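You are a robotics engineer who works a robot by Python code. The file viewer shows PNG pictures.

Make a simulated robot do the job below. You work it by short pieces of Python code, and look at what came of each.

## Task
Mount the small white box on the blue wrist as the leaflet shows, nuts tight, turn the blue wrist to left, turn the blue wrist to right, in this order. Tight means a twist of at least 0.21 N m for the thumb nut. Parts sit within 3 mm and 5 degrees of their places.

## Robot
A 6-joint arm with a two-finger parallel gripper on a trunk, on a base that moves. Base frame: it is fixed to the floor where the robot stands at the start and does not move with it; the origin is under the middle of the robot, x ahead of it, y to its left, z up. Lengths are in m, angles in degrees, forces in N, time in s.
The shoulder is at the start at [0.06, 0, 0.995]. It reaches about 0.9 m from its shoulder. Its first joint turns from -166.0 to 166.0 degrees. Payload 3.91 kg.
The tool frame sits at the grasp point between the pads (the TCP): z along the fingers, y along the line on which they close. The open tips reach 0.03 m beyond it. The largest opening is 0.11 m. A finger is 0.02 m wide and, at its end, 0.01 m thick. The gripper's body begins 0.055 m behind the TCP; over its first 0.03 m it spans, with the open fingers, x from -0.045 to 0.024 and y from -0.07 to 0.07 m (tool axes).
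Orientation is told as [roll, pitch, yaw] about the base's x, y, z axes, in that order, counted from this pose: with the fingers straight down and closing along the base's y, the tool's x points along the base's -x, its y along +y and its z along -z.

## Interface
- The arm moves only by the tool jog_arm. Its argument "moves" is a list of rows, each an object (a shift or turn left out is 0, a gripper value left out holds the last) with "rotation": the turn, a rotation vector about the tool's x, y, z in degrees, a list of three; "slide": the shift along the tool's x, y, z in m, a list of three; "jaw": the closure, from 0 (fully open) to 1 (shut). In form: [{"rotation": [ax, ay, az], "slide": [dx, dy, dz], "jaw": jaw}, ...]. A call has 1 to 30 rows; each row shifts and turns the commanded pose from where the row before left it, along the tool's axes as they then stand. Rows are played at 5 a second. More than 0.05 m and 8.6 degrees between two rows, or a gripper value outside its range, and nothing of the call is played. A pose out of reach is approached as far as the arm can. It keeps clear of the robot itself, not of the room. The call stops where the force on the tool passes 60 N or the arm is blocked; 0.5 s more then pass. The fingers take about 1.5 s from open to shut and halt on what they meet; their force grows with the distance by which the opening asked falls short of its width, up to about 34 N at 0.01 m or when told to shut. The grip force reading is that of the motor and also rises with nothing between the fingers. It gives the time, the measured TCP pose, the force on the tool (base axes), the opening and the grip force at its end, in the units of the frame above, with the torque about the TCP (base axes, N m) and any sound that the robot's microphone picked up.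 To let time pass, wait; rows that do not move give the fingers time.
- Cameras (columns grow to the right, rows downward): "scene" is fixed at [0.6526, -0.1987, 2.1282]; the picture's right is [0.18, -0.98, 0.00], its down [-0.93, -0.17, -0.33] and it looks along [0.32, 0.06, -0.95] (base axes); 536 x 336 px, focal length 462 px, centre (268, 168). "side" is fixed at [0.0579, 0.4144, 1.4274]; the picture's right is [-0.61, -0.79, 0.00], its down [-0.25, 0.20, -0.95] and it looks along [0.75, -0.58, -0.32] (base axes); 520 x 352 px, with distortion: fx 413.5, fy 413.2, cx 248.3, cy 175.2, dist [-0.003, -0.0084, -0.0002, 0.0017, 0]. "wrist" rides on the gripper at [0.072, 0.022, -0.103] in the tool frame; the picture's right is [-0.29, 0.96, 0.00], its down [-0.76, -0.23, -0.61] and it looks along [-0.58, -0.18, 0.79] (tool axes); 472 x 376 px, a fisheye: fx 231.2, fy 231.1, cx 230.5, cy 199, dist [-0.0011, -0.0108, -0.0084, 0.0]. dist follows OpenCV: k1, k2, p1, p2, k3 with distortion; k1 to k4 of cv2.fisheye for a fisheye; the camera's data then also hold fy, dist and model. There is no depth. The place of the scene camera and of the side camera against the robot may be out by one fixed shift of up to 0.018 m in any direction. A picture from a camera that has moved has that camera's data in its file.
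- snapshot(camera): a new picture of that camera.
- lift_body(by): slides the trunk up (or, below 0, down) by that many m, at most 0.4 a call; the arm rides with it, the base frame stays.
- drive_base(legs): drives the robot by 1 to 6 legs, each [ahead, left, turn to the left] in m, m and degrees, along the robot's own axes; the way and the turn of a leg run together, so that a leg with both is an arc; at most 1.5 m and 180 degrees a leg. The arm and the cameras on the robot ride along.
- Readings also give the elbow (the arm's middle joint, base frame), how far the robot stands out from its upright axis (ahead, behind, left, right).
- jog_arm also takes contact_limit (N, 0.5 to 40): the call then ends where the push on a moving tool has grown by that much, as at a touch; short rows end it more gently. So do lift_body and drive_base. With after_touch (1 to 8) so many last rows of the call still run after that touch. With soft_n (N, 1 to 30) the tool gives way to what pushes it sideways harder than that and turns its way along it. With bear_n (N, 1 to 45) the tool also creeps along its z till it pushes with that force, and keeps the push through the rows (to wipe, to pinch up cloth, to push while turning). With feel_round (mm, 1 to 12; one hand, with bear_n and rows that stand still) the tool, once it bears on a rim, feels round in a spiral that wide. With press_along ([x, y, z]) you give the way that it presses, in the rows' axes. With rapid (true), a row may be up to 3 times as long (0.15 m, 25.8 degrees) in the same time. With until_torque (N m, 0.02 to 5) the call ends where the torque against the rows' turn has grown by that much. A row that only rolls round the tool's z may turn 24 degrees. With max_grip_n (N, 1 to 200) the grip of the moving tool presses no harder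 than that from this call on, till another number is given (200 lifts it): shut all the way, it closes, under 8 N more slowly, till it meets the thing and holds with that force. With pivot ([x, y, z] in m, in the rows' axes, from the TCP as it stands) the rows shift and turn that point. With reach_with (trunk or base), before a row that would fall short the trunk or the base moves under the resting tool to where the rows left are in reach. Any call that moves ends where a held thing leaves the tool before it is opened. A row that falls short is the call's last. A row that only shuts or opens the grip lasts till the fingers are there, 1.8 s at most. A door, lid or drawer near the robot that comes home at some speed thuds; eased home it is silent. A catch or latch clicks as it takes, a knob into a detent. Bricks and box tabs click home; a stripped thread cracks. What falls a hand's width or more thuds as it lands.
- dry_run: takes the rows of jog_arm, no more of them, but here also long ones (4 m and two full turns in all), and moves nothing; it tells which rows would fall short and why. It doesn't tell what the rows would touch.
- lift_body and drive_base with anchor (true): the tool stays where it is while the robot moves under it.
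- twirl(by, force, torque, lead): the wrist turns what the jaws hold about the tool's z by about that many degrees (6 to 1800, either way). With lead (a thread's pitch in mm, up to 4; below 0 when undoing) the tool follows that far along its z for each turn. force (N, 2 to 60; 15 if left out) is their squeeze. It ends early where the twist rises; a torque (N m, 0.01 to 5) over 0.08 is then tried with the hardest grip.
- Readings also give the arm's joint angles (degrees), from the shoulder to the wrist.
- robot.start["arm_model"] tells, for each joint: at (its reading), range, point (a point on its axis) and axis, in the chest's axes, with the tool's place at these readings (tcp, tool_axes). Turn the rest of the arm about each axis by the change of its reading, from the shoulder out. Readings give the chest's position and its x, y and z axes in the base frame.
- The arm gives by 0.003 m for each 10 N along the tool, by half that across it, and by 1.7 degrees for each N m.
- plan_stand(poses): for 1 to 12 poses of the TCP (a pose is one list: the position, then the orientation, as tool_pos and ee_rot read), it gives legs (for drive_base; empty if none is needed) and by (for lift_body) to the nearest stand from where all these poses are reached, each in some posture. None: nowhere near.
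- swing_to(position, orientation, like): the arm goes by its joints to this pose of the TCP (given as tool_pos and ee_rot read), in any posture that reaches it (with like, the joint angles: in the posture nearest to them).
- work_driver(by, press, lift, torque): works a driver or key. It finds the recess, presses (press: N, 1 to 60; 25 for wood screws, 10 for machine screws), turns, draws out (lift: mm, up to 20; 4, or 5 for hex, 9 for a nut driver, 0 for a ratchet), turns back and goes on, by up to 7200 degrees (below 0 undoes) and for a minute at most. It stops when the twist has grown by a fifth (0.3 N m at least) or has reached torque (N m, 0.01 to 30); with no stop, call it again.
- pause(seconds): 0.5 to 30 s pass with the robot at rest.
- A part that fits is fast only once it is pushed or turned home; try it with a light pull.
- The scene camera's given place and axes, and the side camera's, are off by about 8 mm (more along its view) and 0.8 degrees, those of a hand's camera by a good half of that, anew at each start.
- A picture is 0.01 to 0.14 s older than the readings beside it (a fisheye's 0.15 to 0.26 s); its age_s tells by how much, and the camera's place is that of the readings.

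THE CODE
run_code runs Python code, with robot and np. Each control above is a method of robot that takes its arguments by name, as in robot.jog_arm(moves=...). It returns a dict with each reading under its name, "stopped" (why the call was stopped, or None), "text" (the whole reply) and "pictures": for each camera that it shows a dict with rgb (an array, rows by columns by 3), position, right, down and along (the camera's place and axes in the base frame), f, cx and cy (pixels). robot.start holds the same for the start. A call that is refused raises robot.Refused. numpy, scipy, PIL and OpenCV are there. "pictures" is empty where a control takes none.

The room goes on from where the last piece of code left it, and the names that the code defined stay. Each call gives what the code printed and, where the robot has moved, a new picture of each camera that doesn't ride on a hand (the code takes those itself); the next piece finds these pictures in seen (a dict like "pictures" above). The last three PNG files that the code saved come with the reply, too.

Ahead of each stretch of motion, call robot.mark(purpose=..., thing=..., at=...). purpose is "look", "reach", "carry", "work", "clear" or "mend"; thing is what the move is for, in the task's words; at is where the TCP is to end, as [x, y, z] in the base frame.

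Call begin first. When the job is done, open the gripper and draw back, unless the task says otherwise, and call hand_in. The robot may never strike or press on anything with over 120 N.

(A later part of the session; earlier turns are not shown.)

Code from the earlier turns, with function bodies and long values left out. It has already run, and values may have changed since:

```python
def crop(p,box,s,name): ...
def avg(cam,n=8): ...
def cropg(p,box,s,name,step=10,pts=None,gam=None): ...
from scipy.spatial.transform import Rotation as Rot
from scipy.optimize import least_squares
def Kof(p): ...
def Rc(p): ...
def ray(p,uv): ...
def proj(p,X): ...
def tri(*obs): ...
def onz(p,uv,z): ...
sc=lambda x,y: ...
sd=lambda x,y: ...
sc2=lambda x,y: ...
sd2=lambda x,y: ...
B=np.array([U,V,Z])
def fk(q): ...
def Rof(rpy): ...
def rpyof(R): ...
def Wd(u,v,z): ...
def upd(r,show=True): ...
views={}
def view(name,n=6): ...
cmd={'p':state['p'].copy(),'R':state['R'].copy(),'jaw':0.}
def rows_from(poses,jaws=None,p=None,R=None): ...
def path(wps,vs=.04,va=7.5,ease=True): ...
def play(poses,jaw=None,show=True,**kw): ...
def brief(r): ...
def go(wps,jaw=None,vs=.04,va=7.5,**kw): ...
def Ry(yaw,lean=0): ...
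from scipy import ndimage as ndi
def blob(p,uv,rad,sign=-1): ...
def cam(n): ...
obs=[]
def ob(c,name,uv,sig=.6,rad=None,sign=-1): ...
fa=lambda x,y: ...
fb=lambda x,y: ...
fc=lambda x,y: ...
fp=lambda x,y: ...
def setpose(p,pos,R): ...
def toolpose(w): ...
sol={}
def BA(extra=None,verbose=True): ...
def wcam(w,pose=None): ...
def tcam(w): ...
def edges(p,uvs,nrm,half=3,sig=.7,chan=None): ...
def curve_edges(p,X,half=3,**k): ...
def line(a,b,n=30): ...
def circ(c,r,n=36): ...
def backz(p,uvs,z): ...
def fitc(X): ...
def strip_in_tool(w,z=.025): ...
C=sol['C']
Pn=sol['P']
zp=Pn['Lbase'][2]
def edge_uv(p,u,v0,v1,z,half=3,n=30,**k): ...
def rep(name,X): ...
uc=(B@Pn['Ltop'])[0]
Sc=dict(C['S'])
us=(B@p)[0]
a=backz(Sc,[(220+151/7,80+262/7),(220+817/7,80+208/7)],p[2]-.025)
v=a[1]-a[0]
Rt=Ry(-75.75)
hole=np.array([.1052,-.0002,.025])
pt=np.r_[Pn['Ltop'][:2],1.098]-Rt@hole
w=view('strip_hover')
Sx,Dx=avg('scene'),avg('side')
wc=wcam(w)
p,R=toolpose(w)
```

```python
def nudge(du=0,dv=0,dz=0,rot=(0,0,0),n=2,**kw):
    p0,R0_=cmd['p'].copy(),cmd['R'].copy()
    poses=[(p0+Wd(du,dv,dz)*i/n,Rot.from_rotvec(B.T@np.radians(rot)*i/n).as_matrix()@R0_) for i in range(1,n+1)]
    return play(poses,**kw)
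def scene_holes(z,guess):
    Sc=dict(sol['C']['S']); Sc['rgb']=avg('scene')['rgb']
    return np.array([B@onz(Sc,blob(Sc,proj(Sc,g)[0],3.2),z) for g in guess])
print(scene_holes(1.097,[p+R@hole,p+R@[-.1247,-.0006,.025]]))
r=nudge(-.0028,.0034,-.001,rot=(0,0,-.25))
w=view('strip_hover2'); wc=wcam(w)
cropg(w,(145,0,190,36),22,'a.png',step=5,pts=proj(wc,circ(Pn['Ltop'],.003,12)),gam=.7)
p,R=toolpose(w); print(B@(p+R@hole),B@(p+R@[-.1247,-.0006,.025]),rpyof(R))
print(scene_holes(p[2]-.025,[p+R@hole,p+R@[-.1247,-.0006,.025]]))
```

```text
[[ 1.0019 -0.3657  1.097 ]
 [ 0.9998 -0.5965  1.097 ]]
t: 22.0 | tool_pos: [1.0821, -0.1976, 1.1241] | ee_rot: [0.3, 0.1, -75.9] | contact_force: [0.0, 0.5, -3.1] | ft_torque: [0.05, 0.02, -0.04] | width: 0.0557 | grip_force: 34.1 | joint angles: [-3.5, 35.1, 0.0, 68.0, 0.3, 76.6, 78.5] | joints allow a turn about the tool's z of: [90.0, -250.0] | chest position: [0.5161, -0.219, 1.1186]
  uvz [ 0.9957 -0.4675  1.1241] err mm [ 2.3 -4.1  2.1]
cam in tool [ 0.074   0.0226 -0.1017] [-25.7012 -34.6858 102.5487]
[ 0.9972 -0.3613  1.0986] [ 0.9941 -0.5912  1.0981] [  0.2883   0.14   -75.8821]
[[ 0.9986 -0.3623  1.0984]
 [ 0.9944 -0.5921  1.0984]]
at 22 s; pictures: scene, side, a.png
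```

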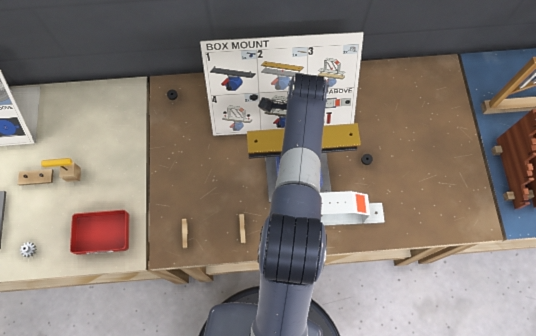

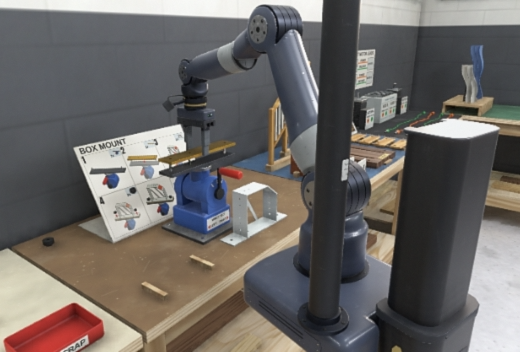

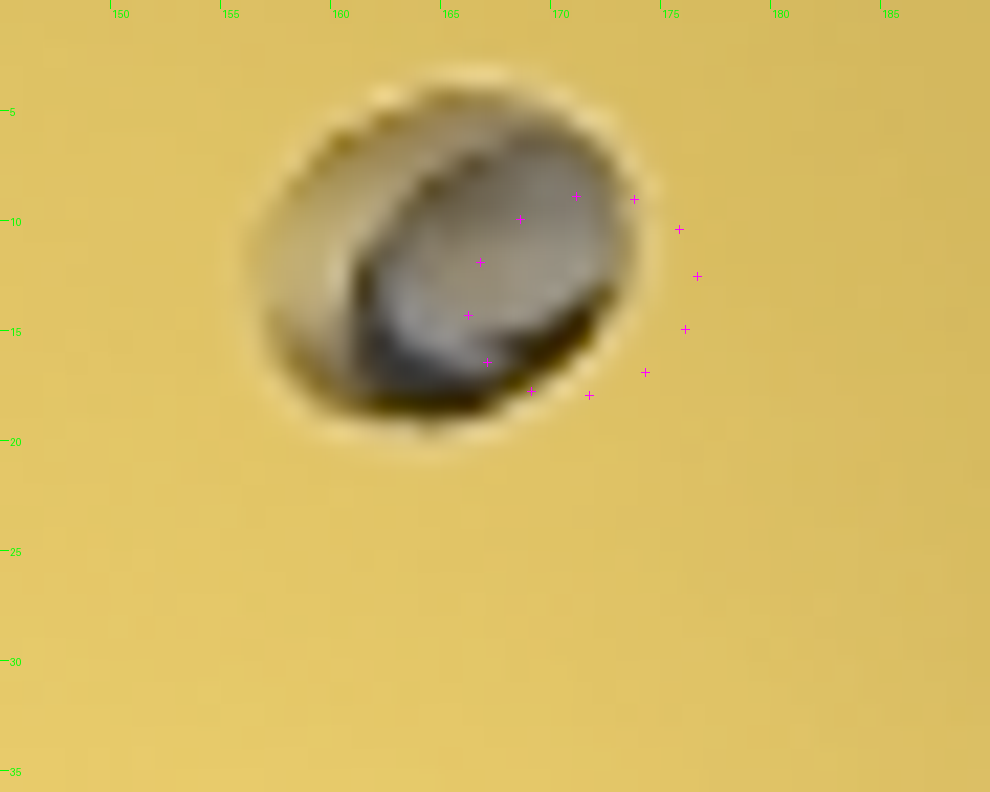

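```python
p0,Rr=cmd['p'].copy(),Rot.from_rotvec([0,0,.2],degrees=True).as_matrix()@cmd['R']
poses=[(p0+Wd(.0004,.0013,-.001),Rr)]+[(p0+Wd(.0004,.0013,-.001-.003*i),Rr) for i in range(1,12)]
r=play(poses,contact_limit=3.5)
w=view('strip_set'); wc=wcam(w)
cropg(w,(100,0,300,180),5,'a.png',step=10,gam=.8)
p,R=toolpose(w); print(B@(p+R@hole),B@(p+R@[-.1247,-.0006,.025]),rpyof(R))
Sx,Dx=avg('scene'),avg('side')
cropg(Dx,(140,120,260,190),8,'b.png')
cropg(Sx,(230,100,380,170),7,'c.png')
```

```text
t: 23.3 | tool_pos: [1.0834, -0.1945, 1.1196] | ee_rot: [0.3, -0.1, -75.8] | contact_force: [0.5, -1.6, -2.8] | ft_torque: [-0.05, 0.01, -0.02] | width: 0.0557 | grip_force: 33.5 | joint angles: [-3.9, 35.4, 0.0, 68.2, 0.0, 76.0, 78.8] | joints allow a turn about the tool's z of: [90.0, -250.0] | chest position: [0.5162, -0.2191, 1.1186] | stopped in row 4: the force on the tool changed by as much as was asked; the commanded pose now lies on the row's line, as far along as the tool got
  uvz [ 0.9978 -0.4648  1.1196] err mm [0. 0. 0.]
cam in tool [ 0.0739  0.0214 -0.1019] [-25.747  -34.9116 102.5531]
[ 0.9984 -0.359   1.0939] [ 0.9955 -0.5889  1.0944] [  0.2318  -0.1353 -75.8173]
at 23 s; pictures: scene, side, a.png, b.png, c.png
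```

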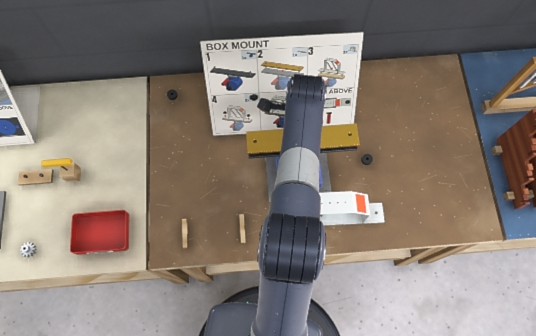

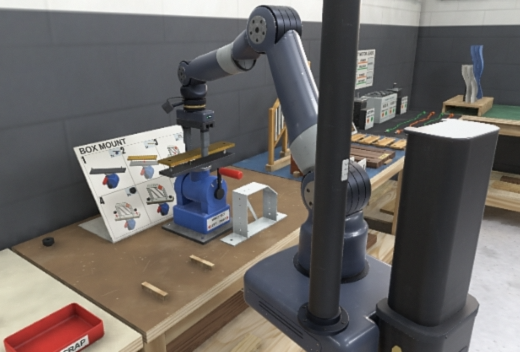

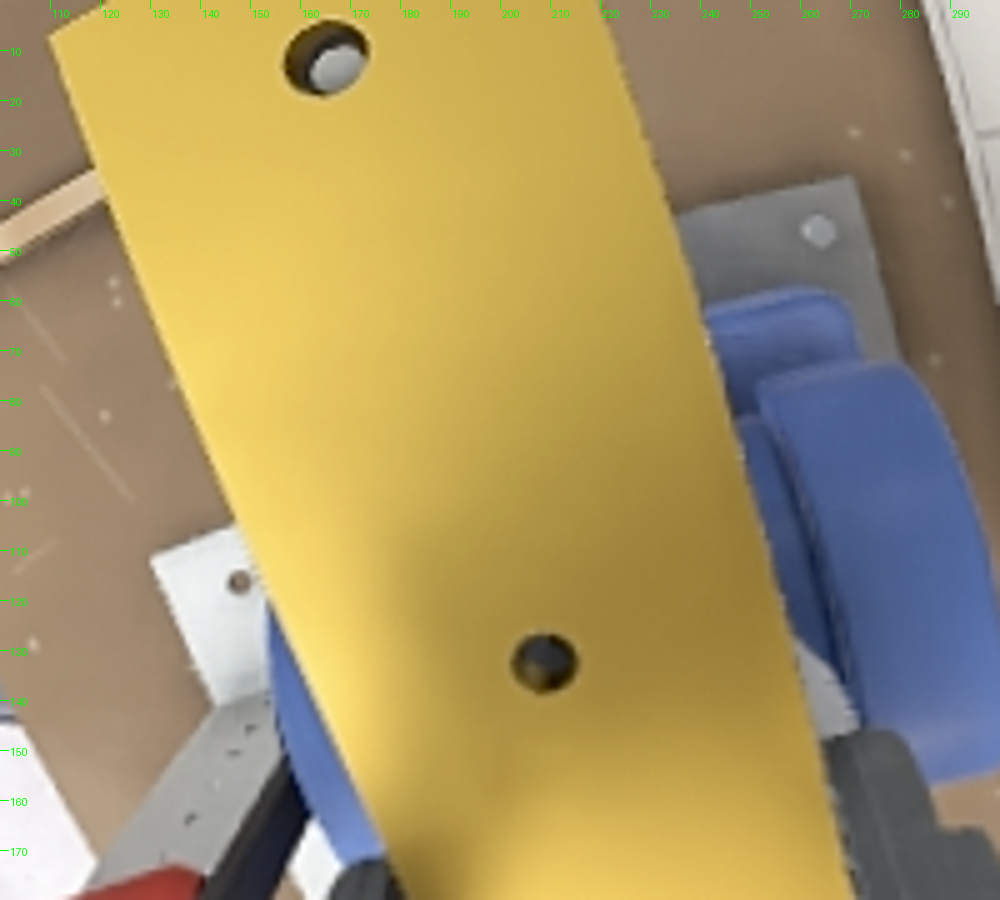

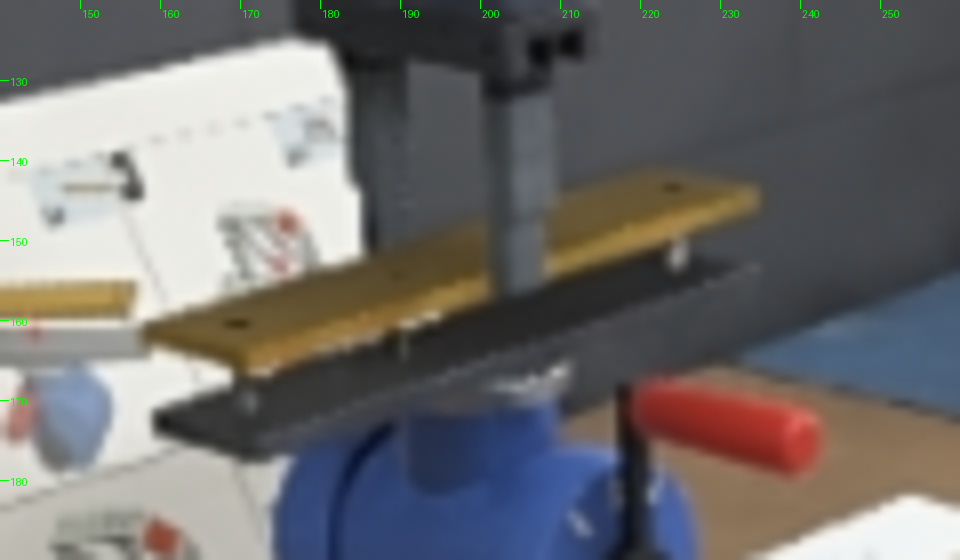

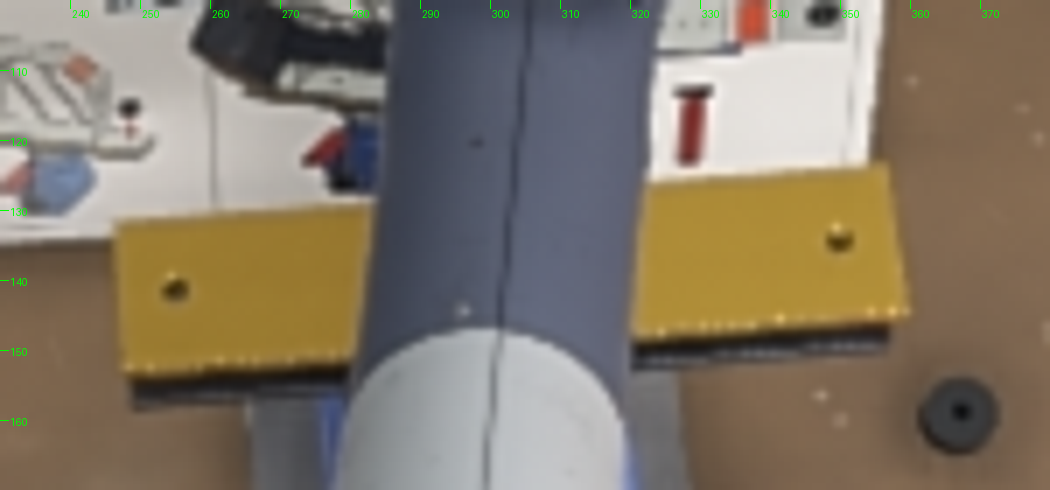

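```python
p0,Rr=cmd['p'].copy(),cmd['R']
poses=[(p0+Wd(.0001,-.0008,-.0005),Rr)]+[(p0+Wd(.0001,-.0008,-.0005-.003*i),Rr) for i in range(1,10)]
r=play(poses,contact_limit=6)
w=view('strip_set2'); wc=wcam(w)
cropg(w,(100,0,300,180),5,'a.png',step=10,gam=.8)
p,R=toolpose(w); print(B@(p+R@hole),B@(p+R@[-.1247,-.0006,.025]),rpyof(R))
Sx,Dx=avg('scene'),avg('side')
cropg(Dx,(140,120,260,190),8,'b.png')
cropg(Sx,(230,100,380,170),7,'c.png')
```

```text
t: 26.0 | tool_pos: [1.0827, -0.1958, 1.096] | ee_rot: [0.2, 0.3, -75.8] | contact_force: [-0.5, -0.4, -3.1] | ft_torque: [-0.09, 0.02, 0.01] | width: 0.0557 | grip_force: 33.5 | joint angles: [-3.6, 36.8, 0.0, 70.2, 0.3, 72.8, 78.4] | joints allow a turn about the tool's z of: [90.0, -250.0] | chest position: [0.5161, -0.219, 1.1186] | stopped in row 10: the force on the tool changed by as much as was asked; the commanded pose now lies on the row's line, as far along as the tool got
  uvz [ 0.9968 -0.4659  1.096 ] err mm [0. 0. 0.]
cam in tool [ 0.0735  0.0223 -0.1021] [-25.7802 -34.8017 102.5578]
[ 0.9979 -0.36    1.0711] [ 0.9951 -0.5899  1.07  ] [  0.1744   0.2824 -75.8004]
at 26 s; pictures: scene, side, a.png, b.png, c.png
```

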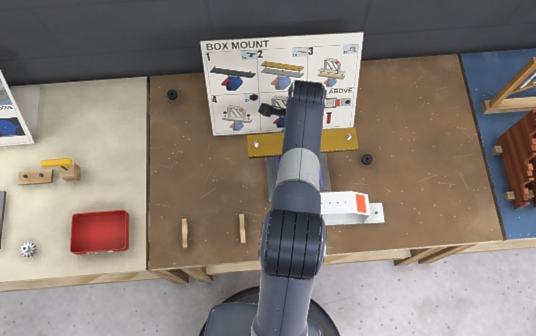

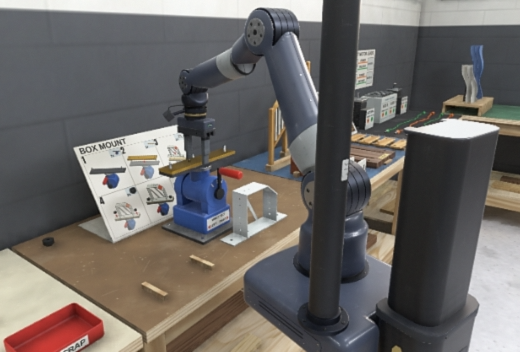

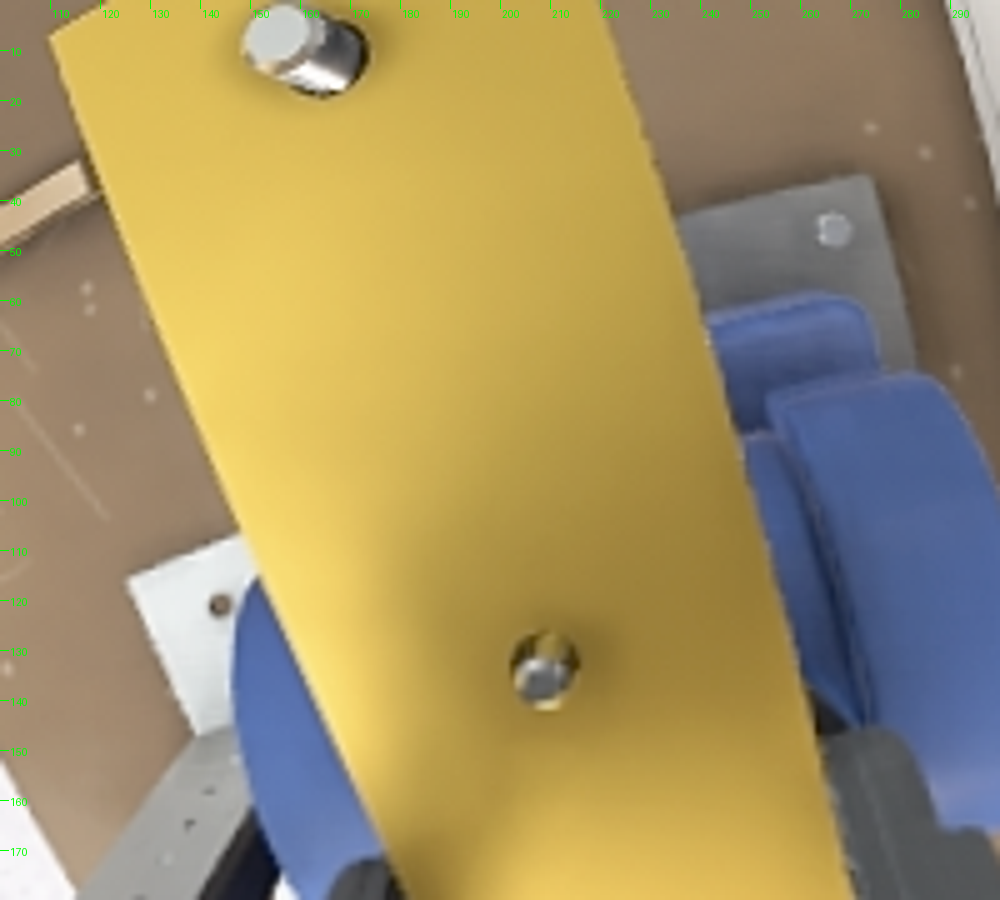

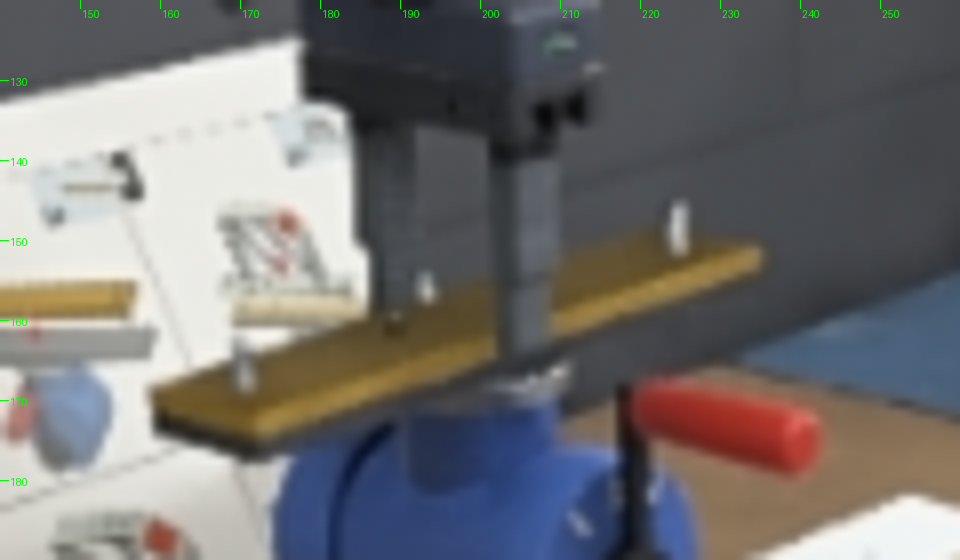

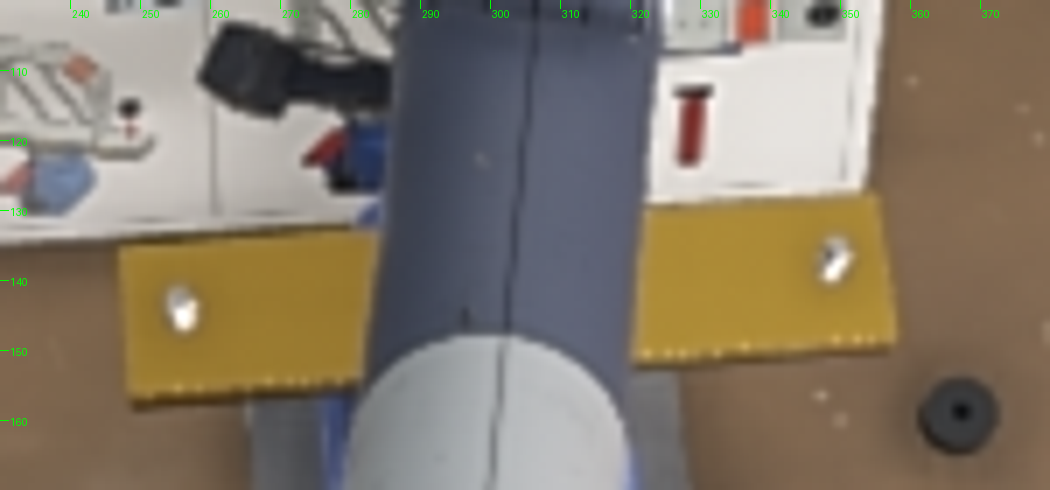

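```python
ob('strip_set2','Ltop',(100+279/5,35/5),.5); ob('strip_set2','pintop',(100+540/5,683/5),.4); ob('strip_set','Ltop',(100+337/5,67/5),.5)
ob('strip_set2','boxhL',(100+220/5,605/5),.3,4); ob('strip_set','boxhL',(100+239/5,581/5),.3,3.2)
ob('strip_set2','boxFL',(100+127/5,578/5),.7); ob('strip_set','boxFL',(100+149/5,557/5),.7)
ex=lambda P:[(P['sp0'][2]-.8492)/.0007,((B@(P['Rtop']-P['Ltop']))[0]+.0026)/.0004,(np.linalg.norm(P['Rtop']-P['Ltop'])-.23)/.0002,(np.linalg.norm(P['boxhL']-P['boxhR'])-.23)/.0002,(np.linalg.norm(P['sh_far']-P['sh_near'])-.23)/.0002]
BA(extra=ex); Pn=sol['P']
robot.mark(purpose='clear',thing='yellow strip',at=[1.08,-.20,1.135])
p0,Rr=cmd['p'].copy(),cmd['R']; p1=p0+[0,0,-.0008]
r=upd(robot.jog_arm(moves=rows_from([(p1,Rr),(p1,Rr)],[None,.25])),False); cmd['p']=p1; brief(r)
v=Pn['boxhR']-Pn['boxhL']; yb=np.degrees(np.arctan2(v[1],v[0])); cb=(Pn['boxhR']+Pn['boxhL'])/2-v/.23*.004
robot.mark(purpose='reach',thing='small white box',at=[float(cb[0]),float(cb[1]),1.003])
r=go([(Wd(.992,-.472,1.135),Rr),(Wd(.90,-.55,1.125),Ry(yb)),(np.r_[cb[:2],1.06],Ry(yb))])
w=view('box_above'); wc=wcam(w)
cropg(w,(60,0,400,280),3.5,'a.png',step=20,pts=proj(wc,np.array([Pn[k] for k in Pn if not k.startswith('s')])))
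Sx,Dx=avg('scene'),avg('side')
cropg(Dx,(140,100,310,260),6,'b.png')
```

```text
cost 32.65113418845971 n 395 mount [-0.1245  3.3275  2.0572] [ 0.0327  0.1566 -0.4591] sd [0.5118 0.3778 0.6387] [0.0799 0.1068 0.0941] table 0.8475324278808966 0.0008209016493176221 fw 0.009215043641439555
S [-0.0025  0.0018  0.0008] [ 0.2153  0.2549 -0.7181] D [ 0.0024 -0.0001 -0.0052] [ 0.3367 -0.0776 -0.4129]
Lbase [ 0.9985 -0.3606  1.0628] [0.5 0.5 1.2]
Ltop [ 0.9984 -0.3605  1.0876] [0.4 0.5 0.9]
Rbase [ 0.9959 -0.5906  1.0629] [0.6 0.6 1.6]
Rtop [ 0.9958 -0.5905  1.0877] [0.5 0.5 1.5]
boxBL [ 0.8895 -0.4338  0.8516] [1.2 1.  2.3]
boxBR [ 0.8761 -0.7033  0.8569] [ 5.   2.1 11.8]
boxFL [ 0.8333 -0.4313  0.8515] [0.8 0.8 1.6]
boxFR [ 0.8223 -0.702   0.8507] [2.  1.5 3.4]
boxhL [ 0.8607 -0.453   0.8524] [0.6 0.5 1.1]
boxhR [ 0.8501 -0.6828  0.8524] [1.  0.5 1.1]
boxsBR [ 0.8812 -0.6438  0.9481] [1.5 1.3 2.6]
boxsFR [ 0.8247 -0.6403  0.9494] [1.3 1.2 2.1]
boxtBL [ 0.8872 -0.4942  0.9884] [1.8 1.4 2.3]
boxtBR [ 0.8835 -0.595   0.9871] [1.7 1.2 2.6]
boxtFL [ 0.8311 -0.4919  0.9865] [1.  0.9 1.8]
leafBL [ 1.13   -0.2373  0.8517] [1.5 1.1 1.9]
nutL [ 1.2737 -0.1193  0.8646] [2.2 1.5 2.3]
nutR [ 1.0084 -0.6814  0.8646] [1.8 1.4 2.3]
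pintop [ 0.9974 -0.4353  1.078 ] [0.4 0.5 1. ]
plBL [ 1.0273 -0.3414  1.0615] [1.7 0.9 2.4]
plFL [ 0.9715 -0.3402  1.0619] [0.6 0.6 1.1]
plFR [ 0.9679 -0.6079  1.0632] [1.8 1.8 2.3]
sh_far [ 1.2023 -0.1052  0.8555] [0.6 0.5 0.8]
sh_mid [ 1.0473 -0.1068  0.8555] [0.5 0.4 0.8]
sh_near [ 0.9724 -0.1076  0.8555] [0.5 0.5 0.8]
fing [[-1.1, -0.1], [0.0, 0.4], [0.9, -0.3], [0.8, -0.8], [-0.8, 0.2], [0.3, 0.1], [0.4, -0.3]]
t: 27.5 | tool_pos: [1.0821, -0.1954, 1.0941] | ee_rot: [0.1, 0.3, -75.8] | contact_force: [-0.2, 0.4, -0.4] | ft_torque: [0.04, -0.01, -0.01] | width: 0.0824 | grip_force: 0.0 | joint angles: [-3.5, 36.9, 0.0, 70.5, 0.3, 72.4, 78.3] | joints allow a turn about the tool's z of: [90.0, -250.0] | chest position: [0.516, -0.219, 1.1187]
  uvz [ 0.9963 -0.4653  1.0941] err mm [-0.6  0.4 -1.1]
t: 29.5 | tool_pos: [0.969, -0.3281, 1.0579] | ee_rot: [-0.2, -0.2, -77.6] | contact_force: [0.1, -0.5, -0.3] | ft_torque: [-0.02, 0.0, 0.0] | width: 0.0824 | grip_force: 0.1 | joint angles: [14.3, 26.3, 0.0, 94.2, -0.2, 59.6, 62.5] | joints allow a turn about the tool's z of: [110.0, -230.0] | chest position: [0.5169, -0.2209, 1.1198]
  uvz [ 0.853  -0.5647  1.0579] err mm [-2.2 -1.5 -2.1]
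cam in tool [ 0.0712  0.0221 -0.1012] [-25.7115 -34.6337 102.4932]
at 30 s; pictures: scene, side, a.png, b.png
```

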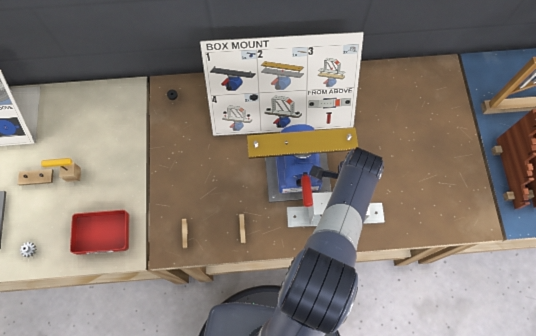

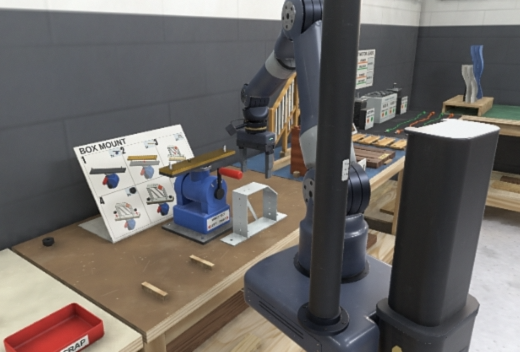

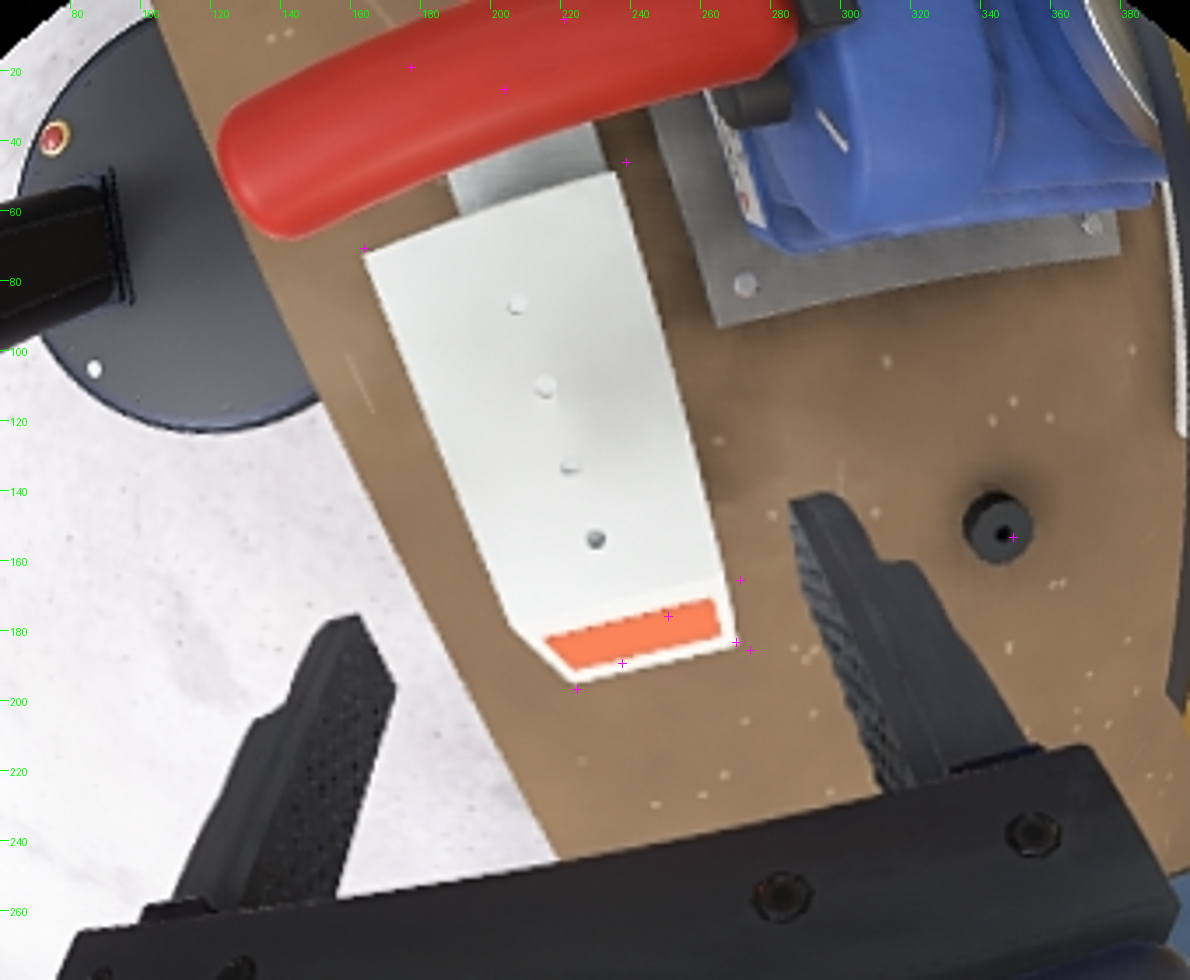

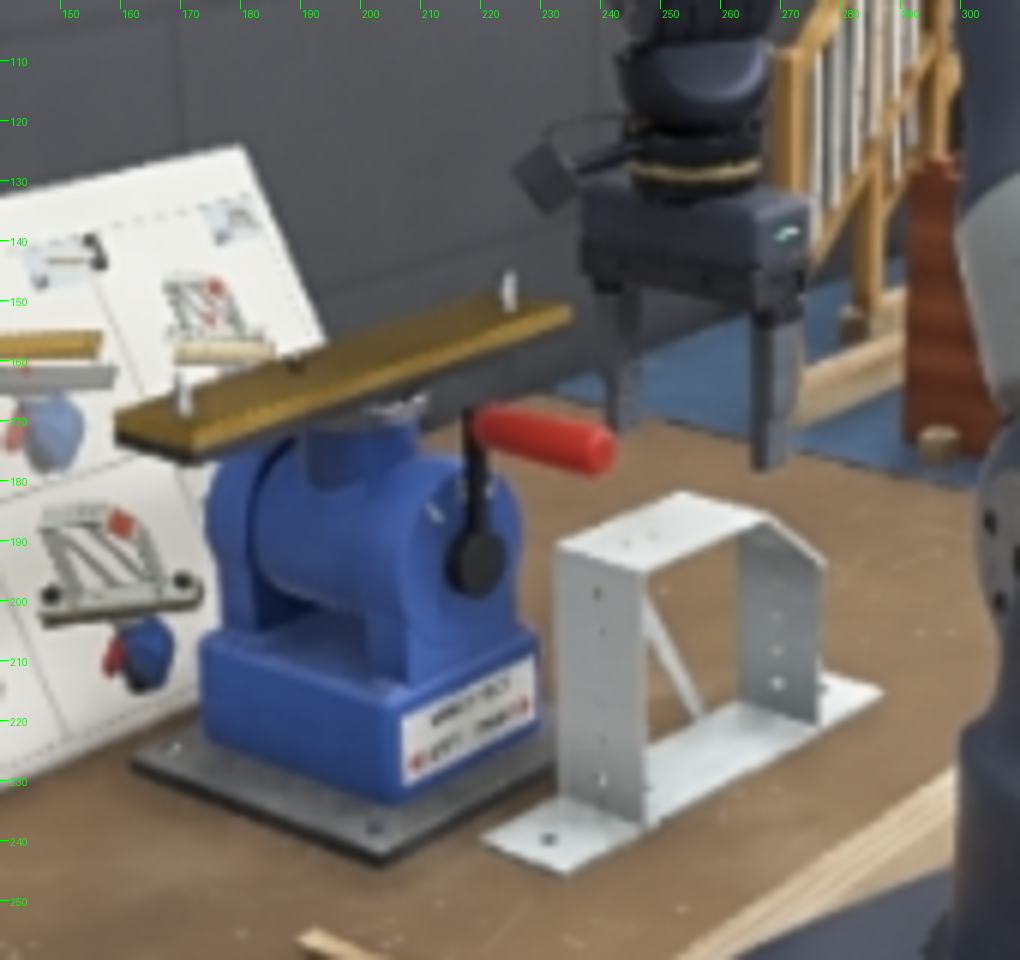

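```python
for n,a in {'boxtFL':(364,254),'boxtBL':(614,171),'boxsFR':(573,684),'boxsBR':(738,645),'nutR':(1004,535)}.items(): ob('box_above',n,fa(*a),.5)
BA(extra=ex); Pn=sol['P']
p,R=sol['TP']['box_above']; print(B@p,B@toolpose(views['box_above'])[0],rpyof(R))
v=Pn['boxhR']-Pn['boxhL']; yb=np.degrees(np.arctan2(v[1],v[0])); cb=(Pn['boxhR']+Pn['boxhL'])/2-v/.23*.004; print(yb,B@cb)
t=tcam(w); print(backz(t,[fa(364,254),fa(614,171),fa(510,625),fa(726,578)],p[2]-Pn['boxtFL'][2]))
```

```text
cost 41.57378550079801 n 411 mount [-0.235   3.3837  1.7302] [-0.0334  0.2427 -0.3817] sd [0.4963 0.3803 0.6264] [0.0781 0.1037 0.0909] table 0.8476704208404485 0.0008057103003355527 fw 0.009218608551290117
S [-0.0011  0.0011  0.001 ] [ 0.2834  0.3498 -0.8022] D [ 0.0026  0.0002 -0.004 ] [ 0.4362 -0.0419 -0.4697]
Lbase [ 0.9983 -0.3604  1.0624] [0.5 0.5 1.2]
Ltop [ 0.9983 -0.3603  1.0874] [0.4 0.5 0.9]
Rbase [ 0.9957 -0.5905  1.0621] [0.6 0.6 1.6]
Rtop [ 0.9956 -0.5903  1.087 ] [0.5 0.5 1.4]
boxBL [ 0.8889 -0.4332  0.8511] [1.2 1.  2.3]
boxBR [ 0.8753 -0.7029  0.8558] [ 5.   2.1 11.9]
boxFL [ 0.8329 -0.4307  0.8507] [0.8 0.8 1.6]
boxFR [ 0.8214 -0.7015  0.8496] [2.  1.5 3.4]
boxhL [ 0.8603 -0.4526  0.8515] [0.5 0.5 1.1]
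boxhR [ 0.8492 -0.6823  0.8515] [1.  0.5 1.1]
boxsBR [ 0.8793 -0.6424  0.947 ] [1.  1.3 2.1]
boxsFR [ 0.8242 -0.6396  0.9475] [0.8 1.  1.7]
boxtBL [ 0.8854 -0.495   0.989 ] [0.7 0.6 2.2]
boxtBR [ 0.883  -0.5948  0.9864] [1.7 1.1 2.6]
boxtFL [ 0.8308 -0.4926  0.9851] [0.7 0.6 1.5]
leafBL [ 1.1297 -0.2372  0.8516] [1.5 1.1 1.9]
nutL [ 1.2739 -0.1193  0.8639] [2.1 1.5 2.2]
nutR [ 1.0063 -0.6806  0.8639] [1.5 1.2 2.2]
pintop [ 0.9972 -0.4354  1.0776] [0.4 0.6 1. ]
plBL [ 1.0271 -0.3414  1.0613] [1.7 0.9 2.4]
plFL [ 0.9714 -0.3401  1.0616] [0.6 0.6 1.1]
plFR [ 0.9674 -0.6079  1.0625] [1.8 1.8 2.3]
sh_far [ 1.2021 -0.1052  0.8555] [0.6 0.5 0.8]
sh_mid [ 1.0471 -0.1066  0.8556] [0.5 0.4 0.8]
sh_near [ 0.9722 -0.1072  0.8556] [0.5 0.4 0.8]
fing [[-1.4, -0.1], [-0.2, 0.4], [1.0, -0.2], [0.9, -0.6], [-1.1, 0.2], [0.3, 0.2], [0.4, -0.2]]
[ 0.8539 -0.5654  1.0575] [ 0.8531 -0.5653  1.057 ] [ -0.1575  -0.1794 -77.5396]
-77.95349828561969 [ 0.8549 -0.5634  0.8515]
[[ 0.0718 -0.0258  0.0724]
 [ 0.0717  0.0288  0.0724]
 [-0.026  -0.0268  0.0724]
 [-0.0281  0.0288  0.0724]]
at 30 s; pictures: none, as the robot has not moved
```

```python
Rr=Rot.from_rotvec([0,0,-.2],degrees=True).as_matrix()@cmd['R']; p1=cmd['p']+Wd(.0005,.0025,-.057)
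poses=path([(p1,Rr)],vs=.025); n=len(poses); poses+=[(p1,Rr)]*3
r=upd(robot.jog_arm(moves=rows_from(poses,[.33]*(n+1)+[1,1])),False); cmd['p'],cmd['R']=p1,Rr; brief(r)
w=view('box_grip')
cropg(w,(60,0,400,280),3.5,'a.png',step=20)
Dx=avg('side')
cropg(Dx,(140,100,310,260),6,'b.png')
```

```text
t: 31.6 | tool_pos: [0.9689, -0.3244, 1.0024] | ee_rot: [0.1, -0.3, -78.0] | contact_force: [1.1, -0.4, 1.2] | mean force: [0.58, 0.15, 0.69] | ft_torque: [-0.01, 0.01, -0.02] | width: 0.0555 | grip_force: 33.6 | joint angles: [13.8, 31.8, 0.0, 97.7, -0.1, 50.2, 63.4] | joints allow a turn about the tool's z of: [110.0, -230.0] | chest position: [0.517, -0.2209, 1.1198]
  uvz [ 0.8539 -0.5611  1.0024] err mm [-2.2 -0.3 -0.6]
cam in tool [ 0.0739  0.0234 -0.1027] [-25.62   -34.6191 102.6489]
at 32 s; pictures: scene, side, a.png, b.png
```

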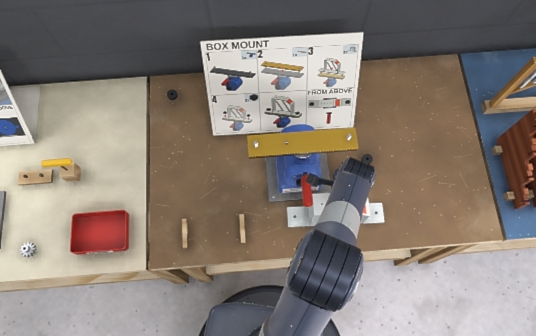

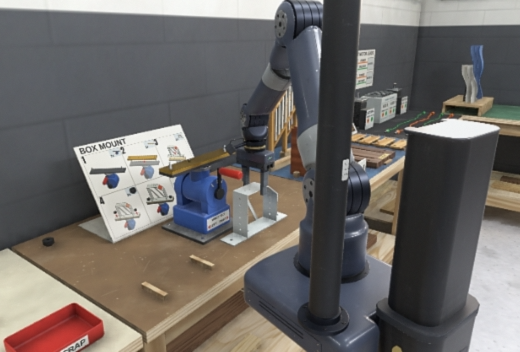

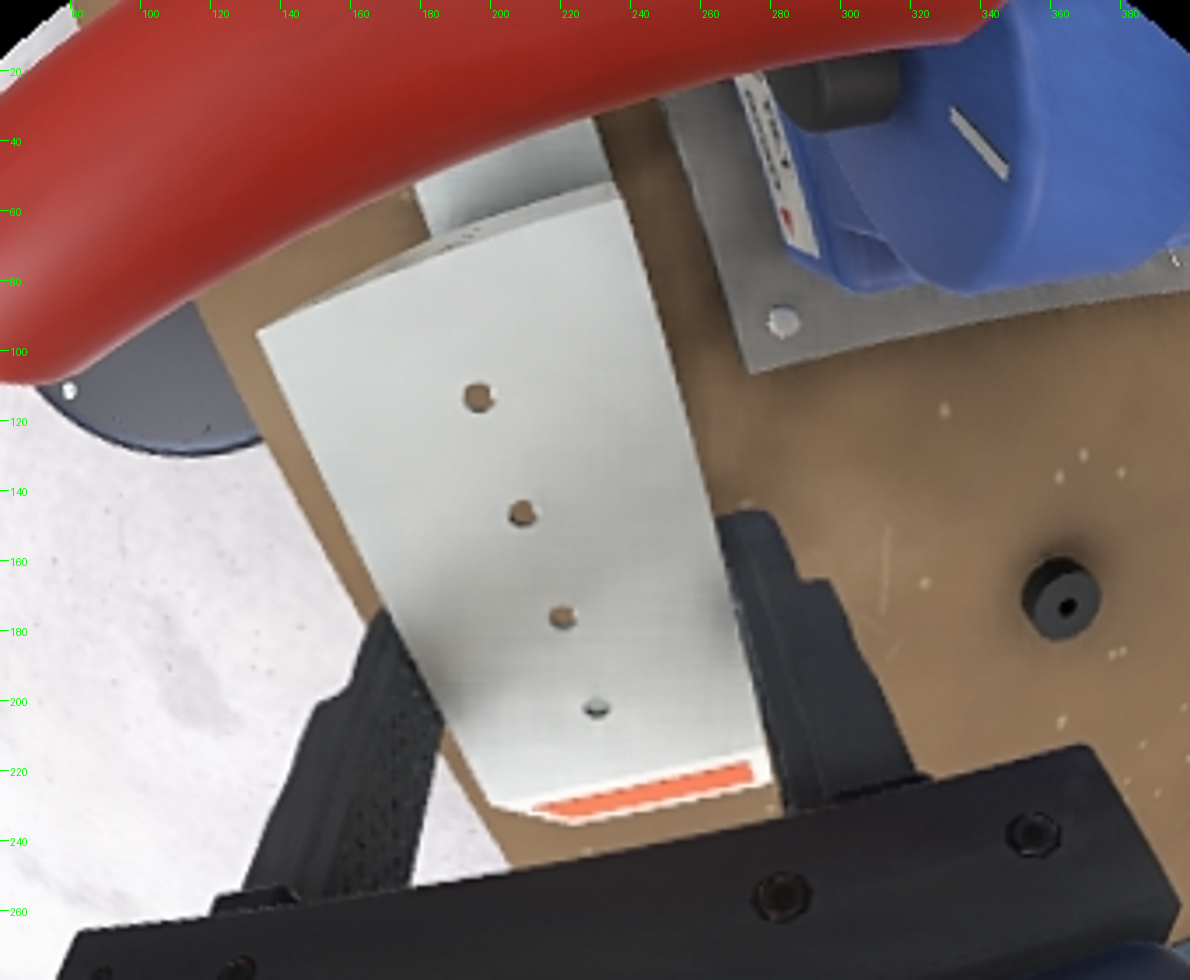

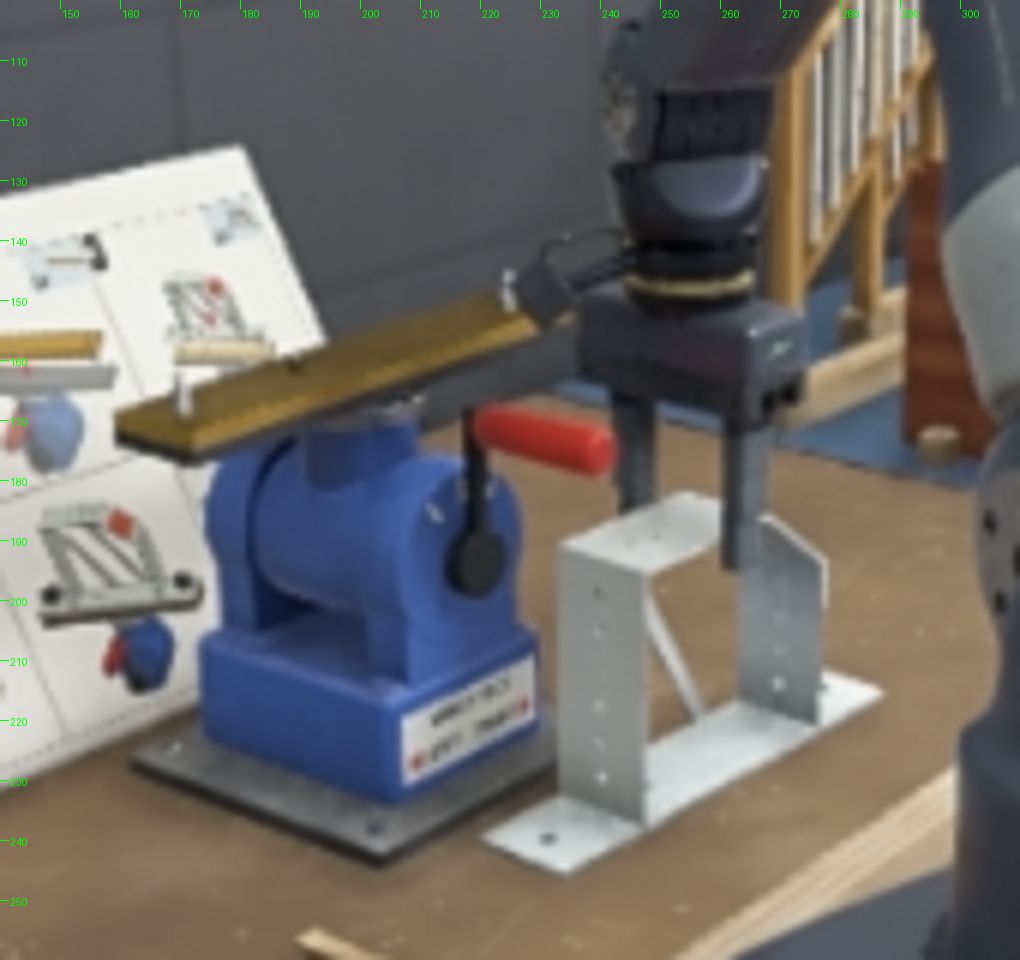

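```python
robot.mark(purpose='carry',thing='small white box',at=[1.083,-.199,1.225])
Rt=Ry(-75.8)
r=go([(Wd(.855,-.574,1.04),cmd['R']),(Wd(.855,-.645,1.165),Ry(-77)),(Wd(.868,-.645,1.26),Ry(-76.5)),(Wd(.93,-.52,1.272),Rt),(Wd(.957,-.469,1.262),Rt)],vs=.035)
w=view('box_in'); Sx,Dx=avg('scene'),avg('side'); wc=wcam(w)
cropg(w,(120,0,300,120),6,'a.png',step=10,pts=proj(wc,np.array([Pn['Ltop'],Pn['pintop']])))
cropg(Dx,(140,70,280,200),7,'b.png')
cropg(Sx,(220,80,380,200),7,'c.png')
```

```text
t: 35.3 | tool_pos: [1.0463, -0.2081, 1.2615] | ee_rot: [-0.3, -0.1, -76.0] | contact_force: [0.3, 0.2, -5.3] | ft_torque: [0.01, 0.01, -0.03] | width: 0.0555 | grip_force: 34.0 | joint angles: [-2.4, 26.0, 0.0, 57.9, -0.2, 96.3, 77.5] | joints allow a turn about the tool's z of: [90.0, -250.0] | chest position: [0.5173, -0.2206, 1.1197]
  uvz [ 0.9584 -0.4685  1.2615] err mm [ 1.2  0.9 -0.5]
cam in tool [ 0.071   0.0214 -0.1011] [-25.7062 -34.7925 102.5549]
at 35 s; pictures: scene, side, a.png, b.png, c.png
```

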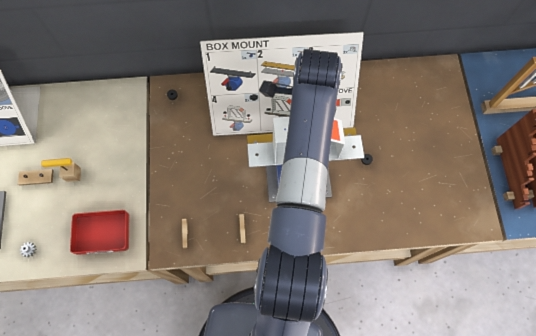

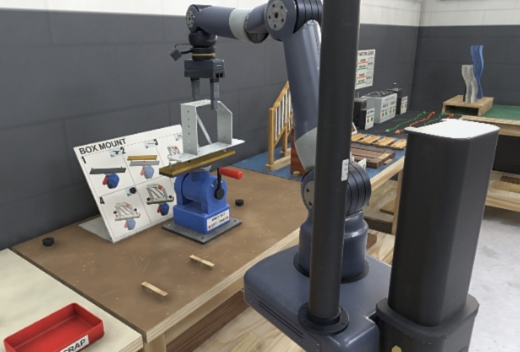

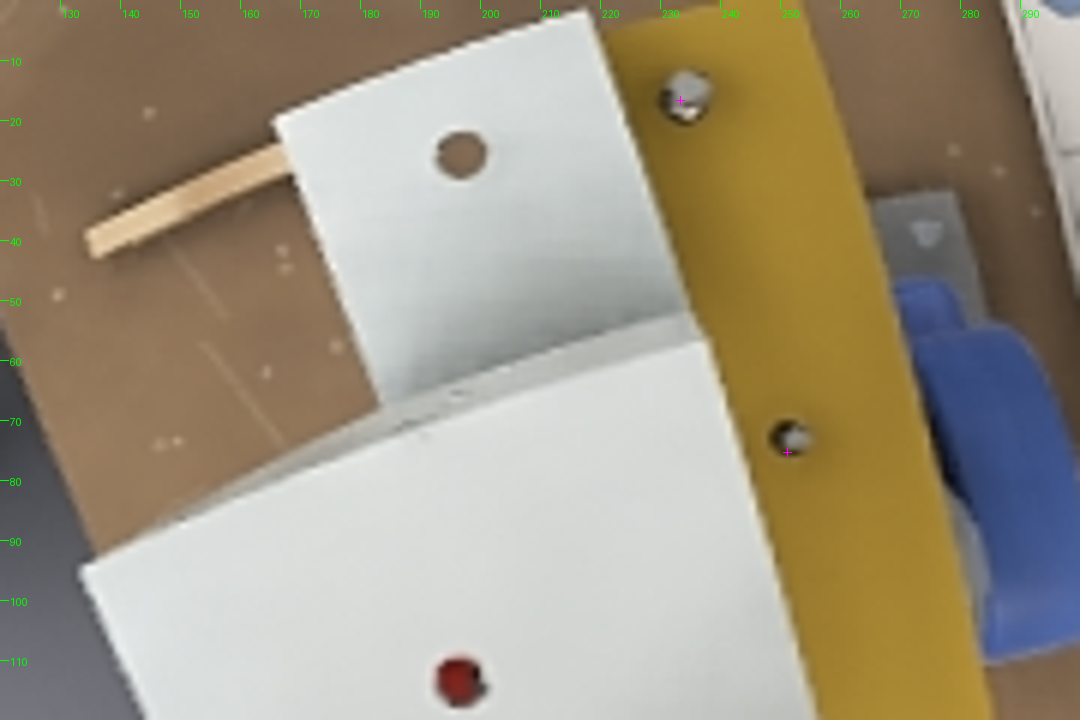

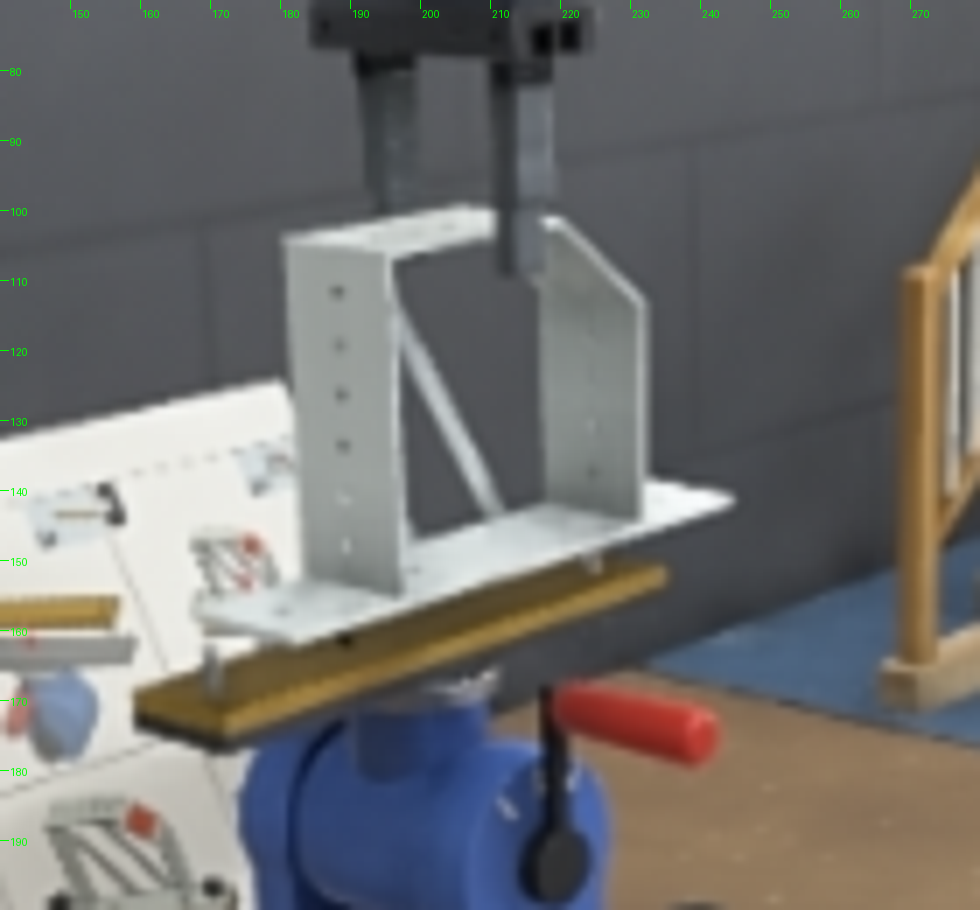

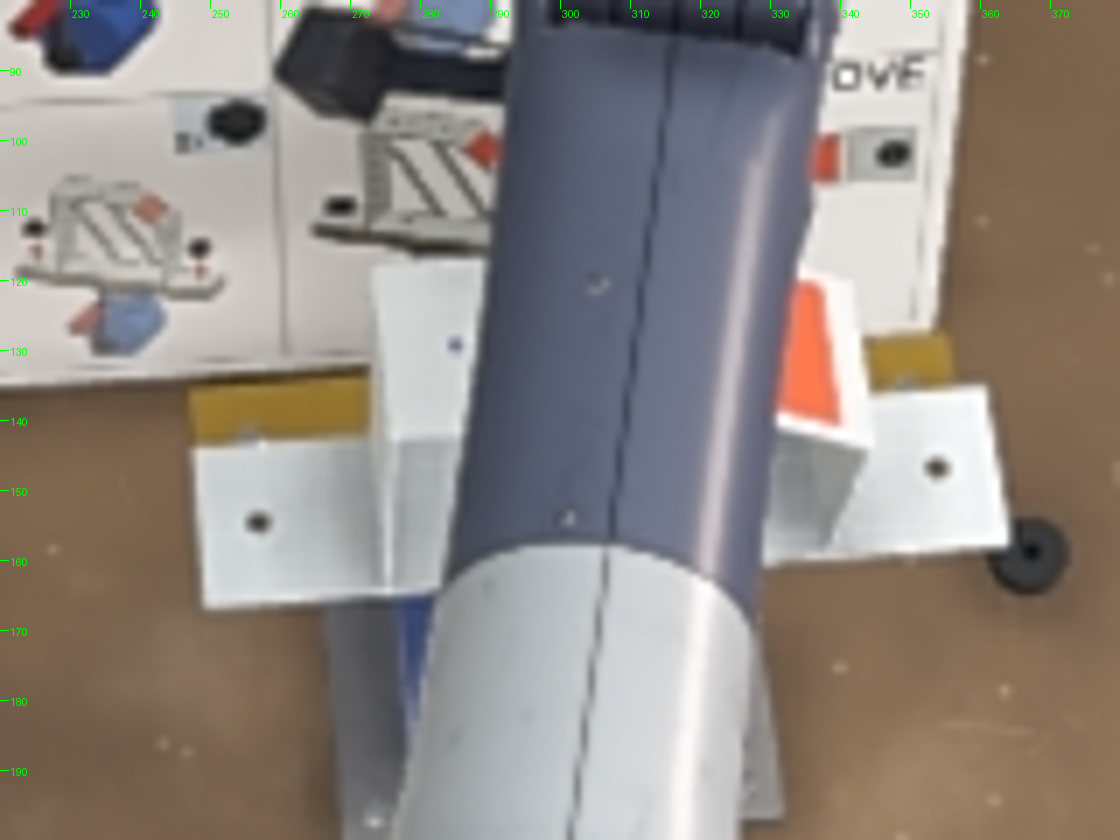

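```python
p,R=toolpose(w); zh=p[2]-.151
hL=onz(wc,blob(w,(120+461/6,155/6),7),zh); sL=onz(wc,(120+688/6,88/6),1.089); pin=onz(wc,(120+795/6,438/6),1.079)
print('hole',B@hL,'stud',B@sL,'pin',B@pin,'tool',R.T@(hL-p),rpyof(R))
sh=scene_holes(zh,[hL,hL+R@[-.23,0,0]]); print(sh, 14.8+np.degrees((sh[1,0]-sh[0,0])/.23))
Dc=dict(sol['C']['D']); Dc['rgb']=Dx['rgb']; Sc=dict(sol['C']['S'])
for a,b in [((204,607),(297,642)),((1009,546),(737,498)),((193,450),(193,620))]:
    X,e=tri((Sc,(220+a[0]/7,80+a[1]/7)),(Dc,(140+b[0]/7,70+b[1]/7))); print(B@X,e)
for n in ('Ltop','Rtop'): print(n,B@Pn[n],B@onz(Sc,[o[2] for o in obs if o[0]=='S' and o[1]==n][0],Pn[n][2]))
e,_=curve_edges(wc,circ(hL,.0045),2); print(fitc(backz(wc,e,zh)))
```

```text
hole [ 0.9595 -0.361   1.1096] stud [ 1.0003 -0.3583  1.089 ] pin [ 0.9994 -0.4327  1.079 ] tool [0.1084 0.0008 0.1508] [ -0.342   -0.0898 -76.0016]
[[ 0.9595 -0.3608  1.1096]
 [ 0.9573 -0.5908  1.1096]] 14.251197544248495
[ 0.9313 -0.3409  1.1073] [0.0013 0.0013]
[ 0.9278 -0.6111  1.1078] [0.0002 0.0002]
[ 0.9887 -0.3416  1.1058] [0.001 0.001]
Ltop [ 0.9983 -0.3603  1.0874] [ 1.0003 -0.3605  1.0874]
Rtop [ 0.9956 -0.5903  1.087 ] [ 0.9975 -0.5905  1.087 ]
[ 1.0198 -0.1039  0.0044]
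at 35 s; pictures: none, as the robot has not moved
```

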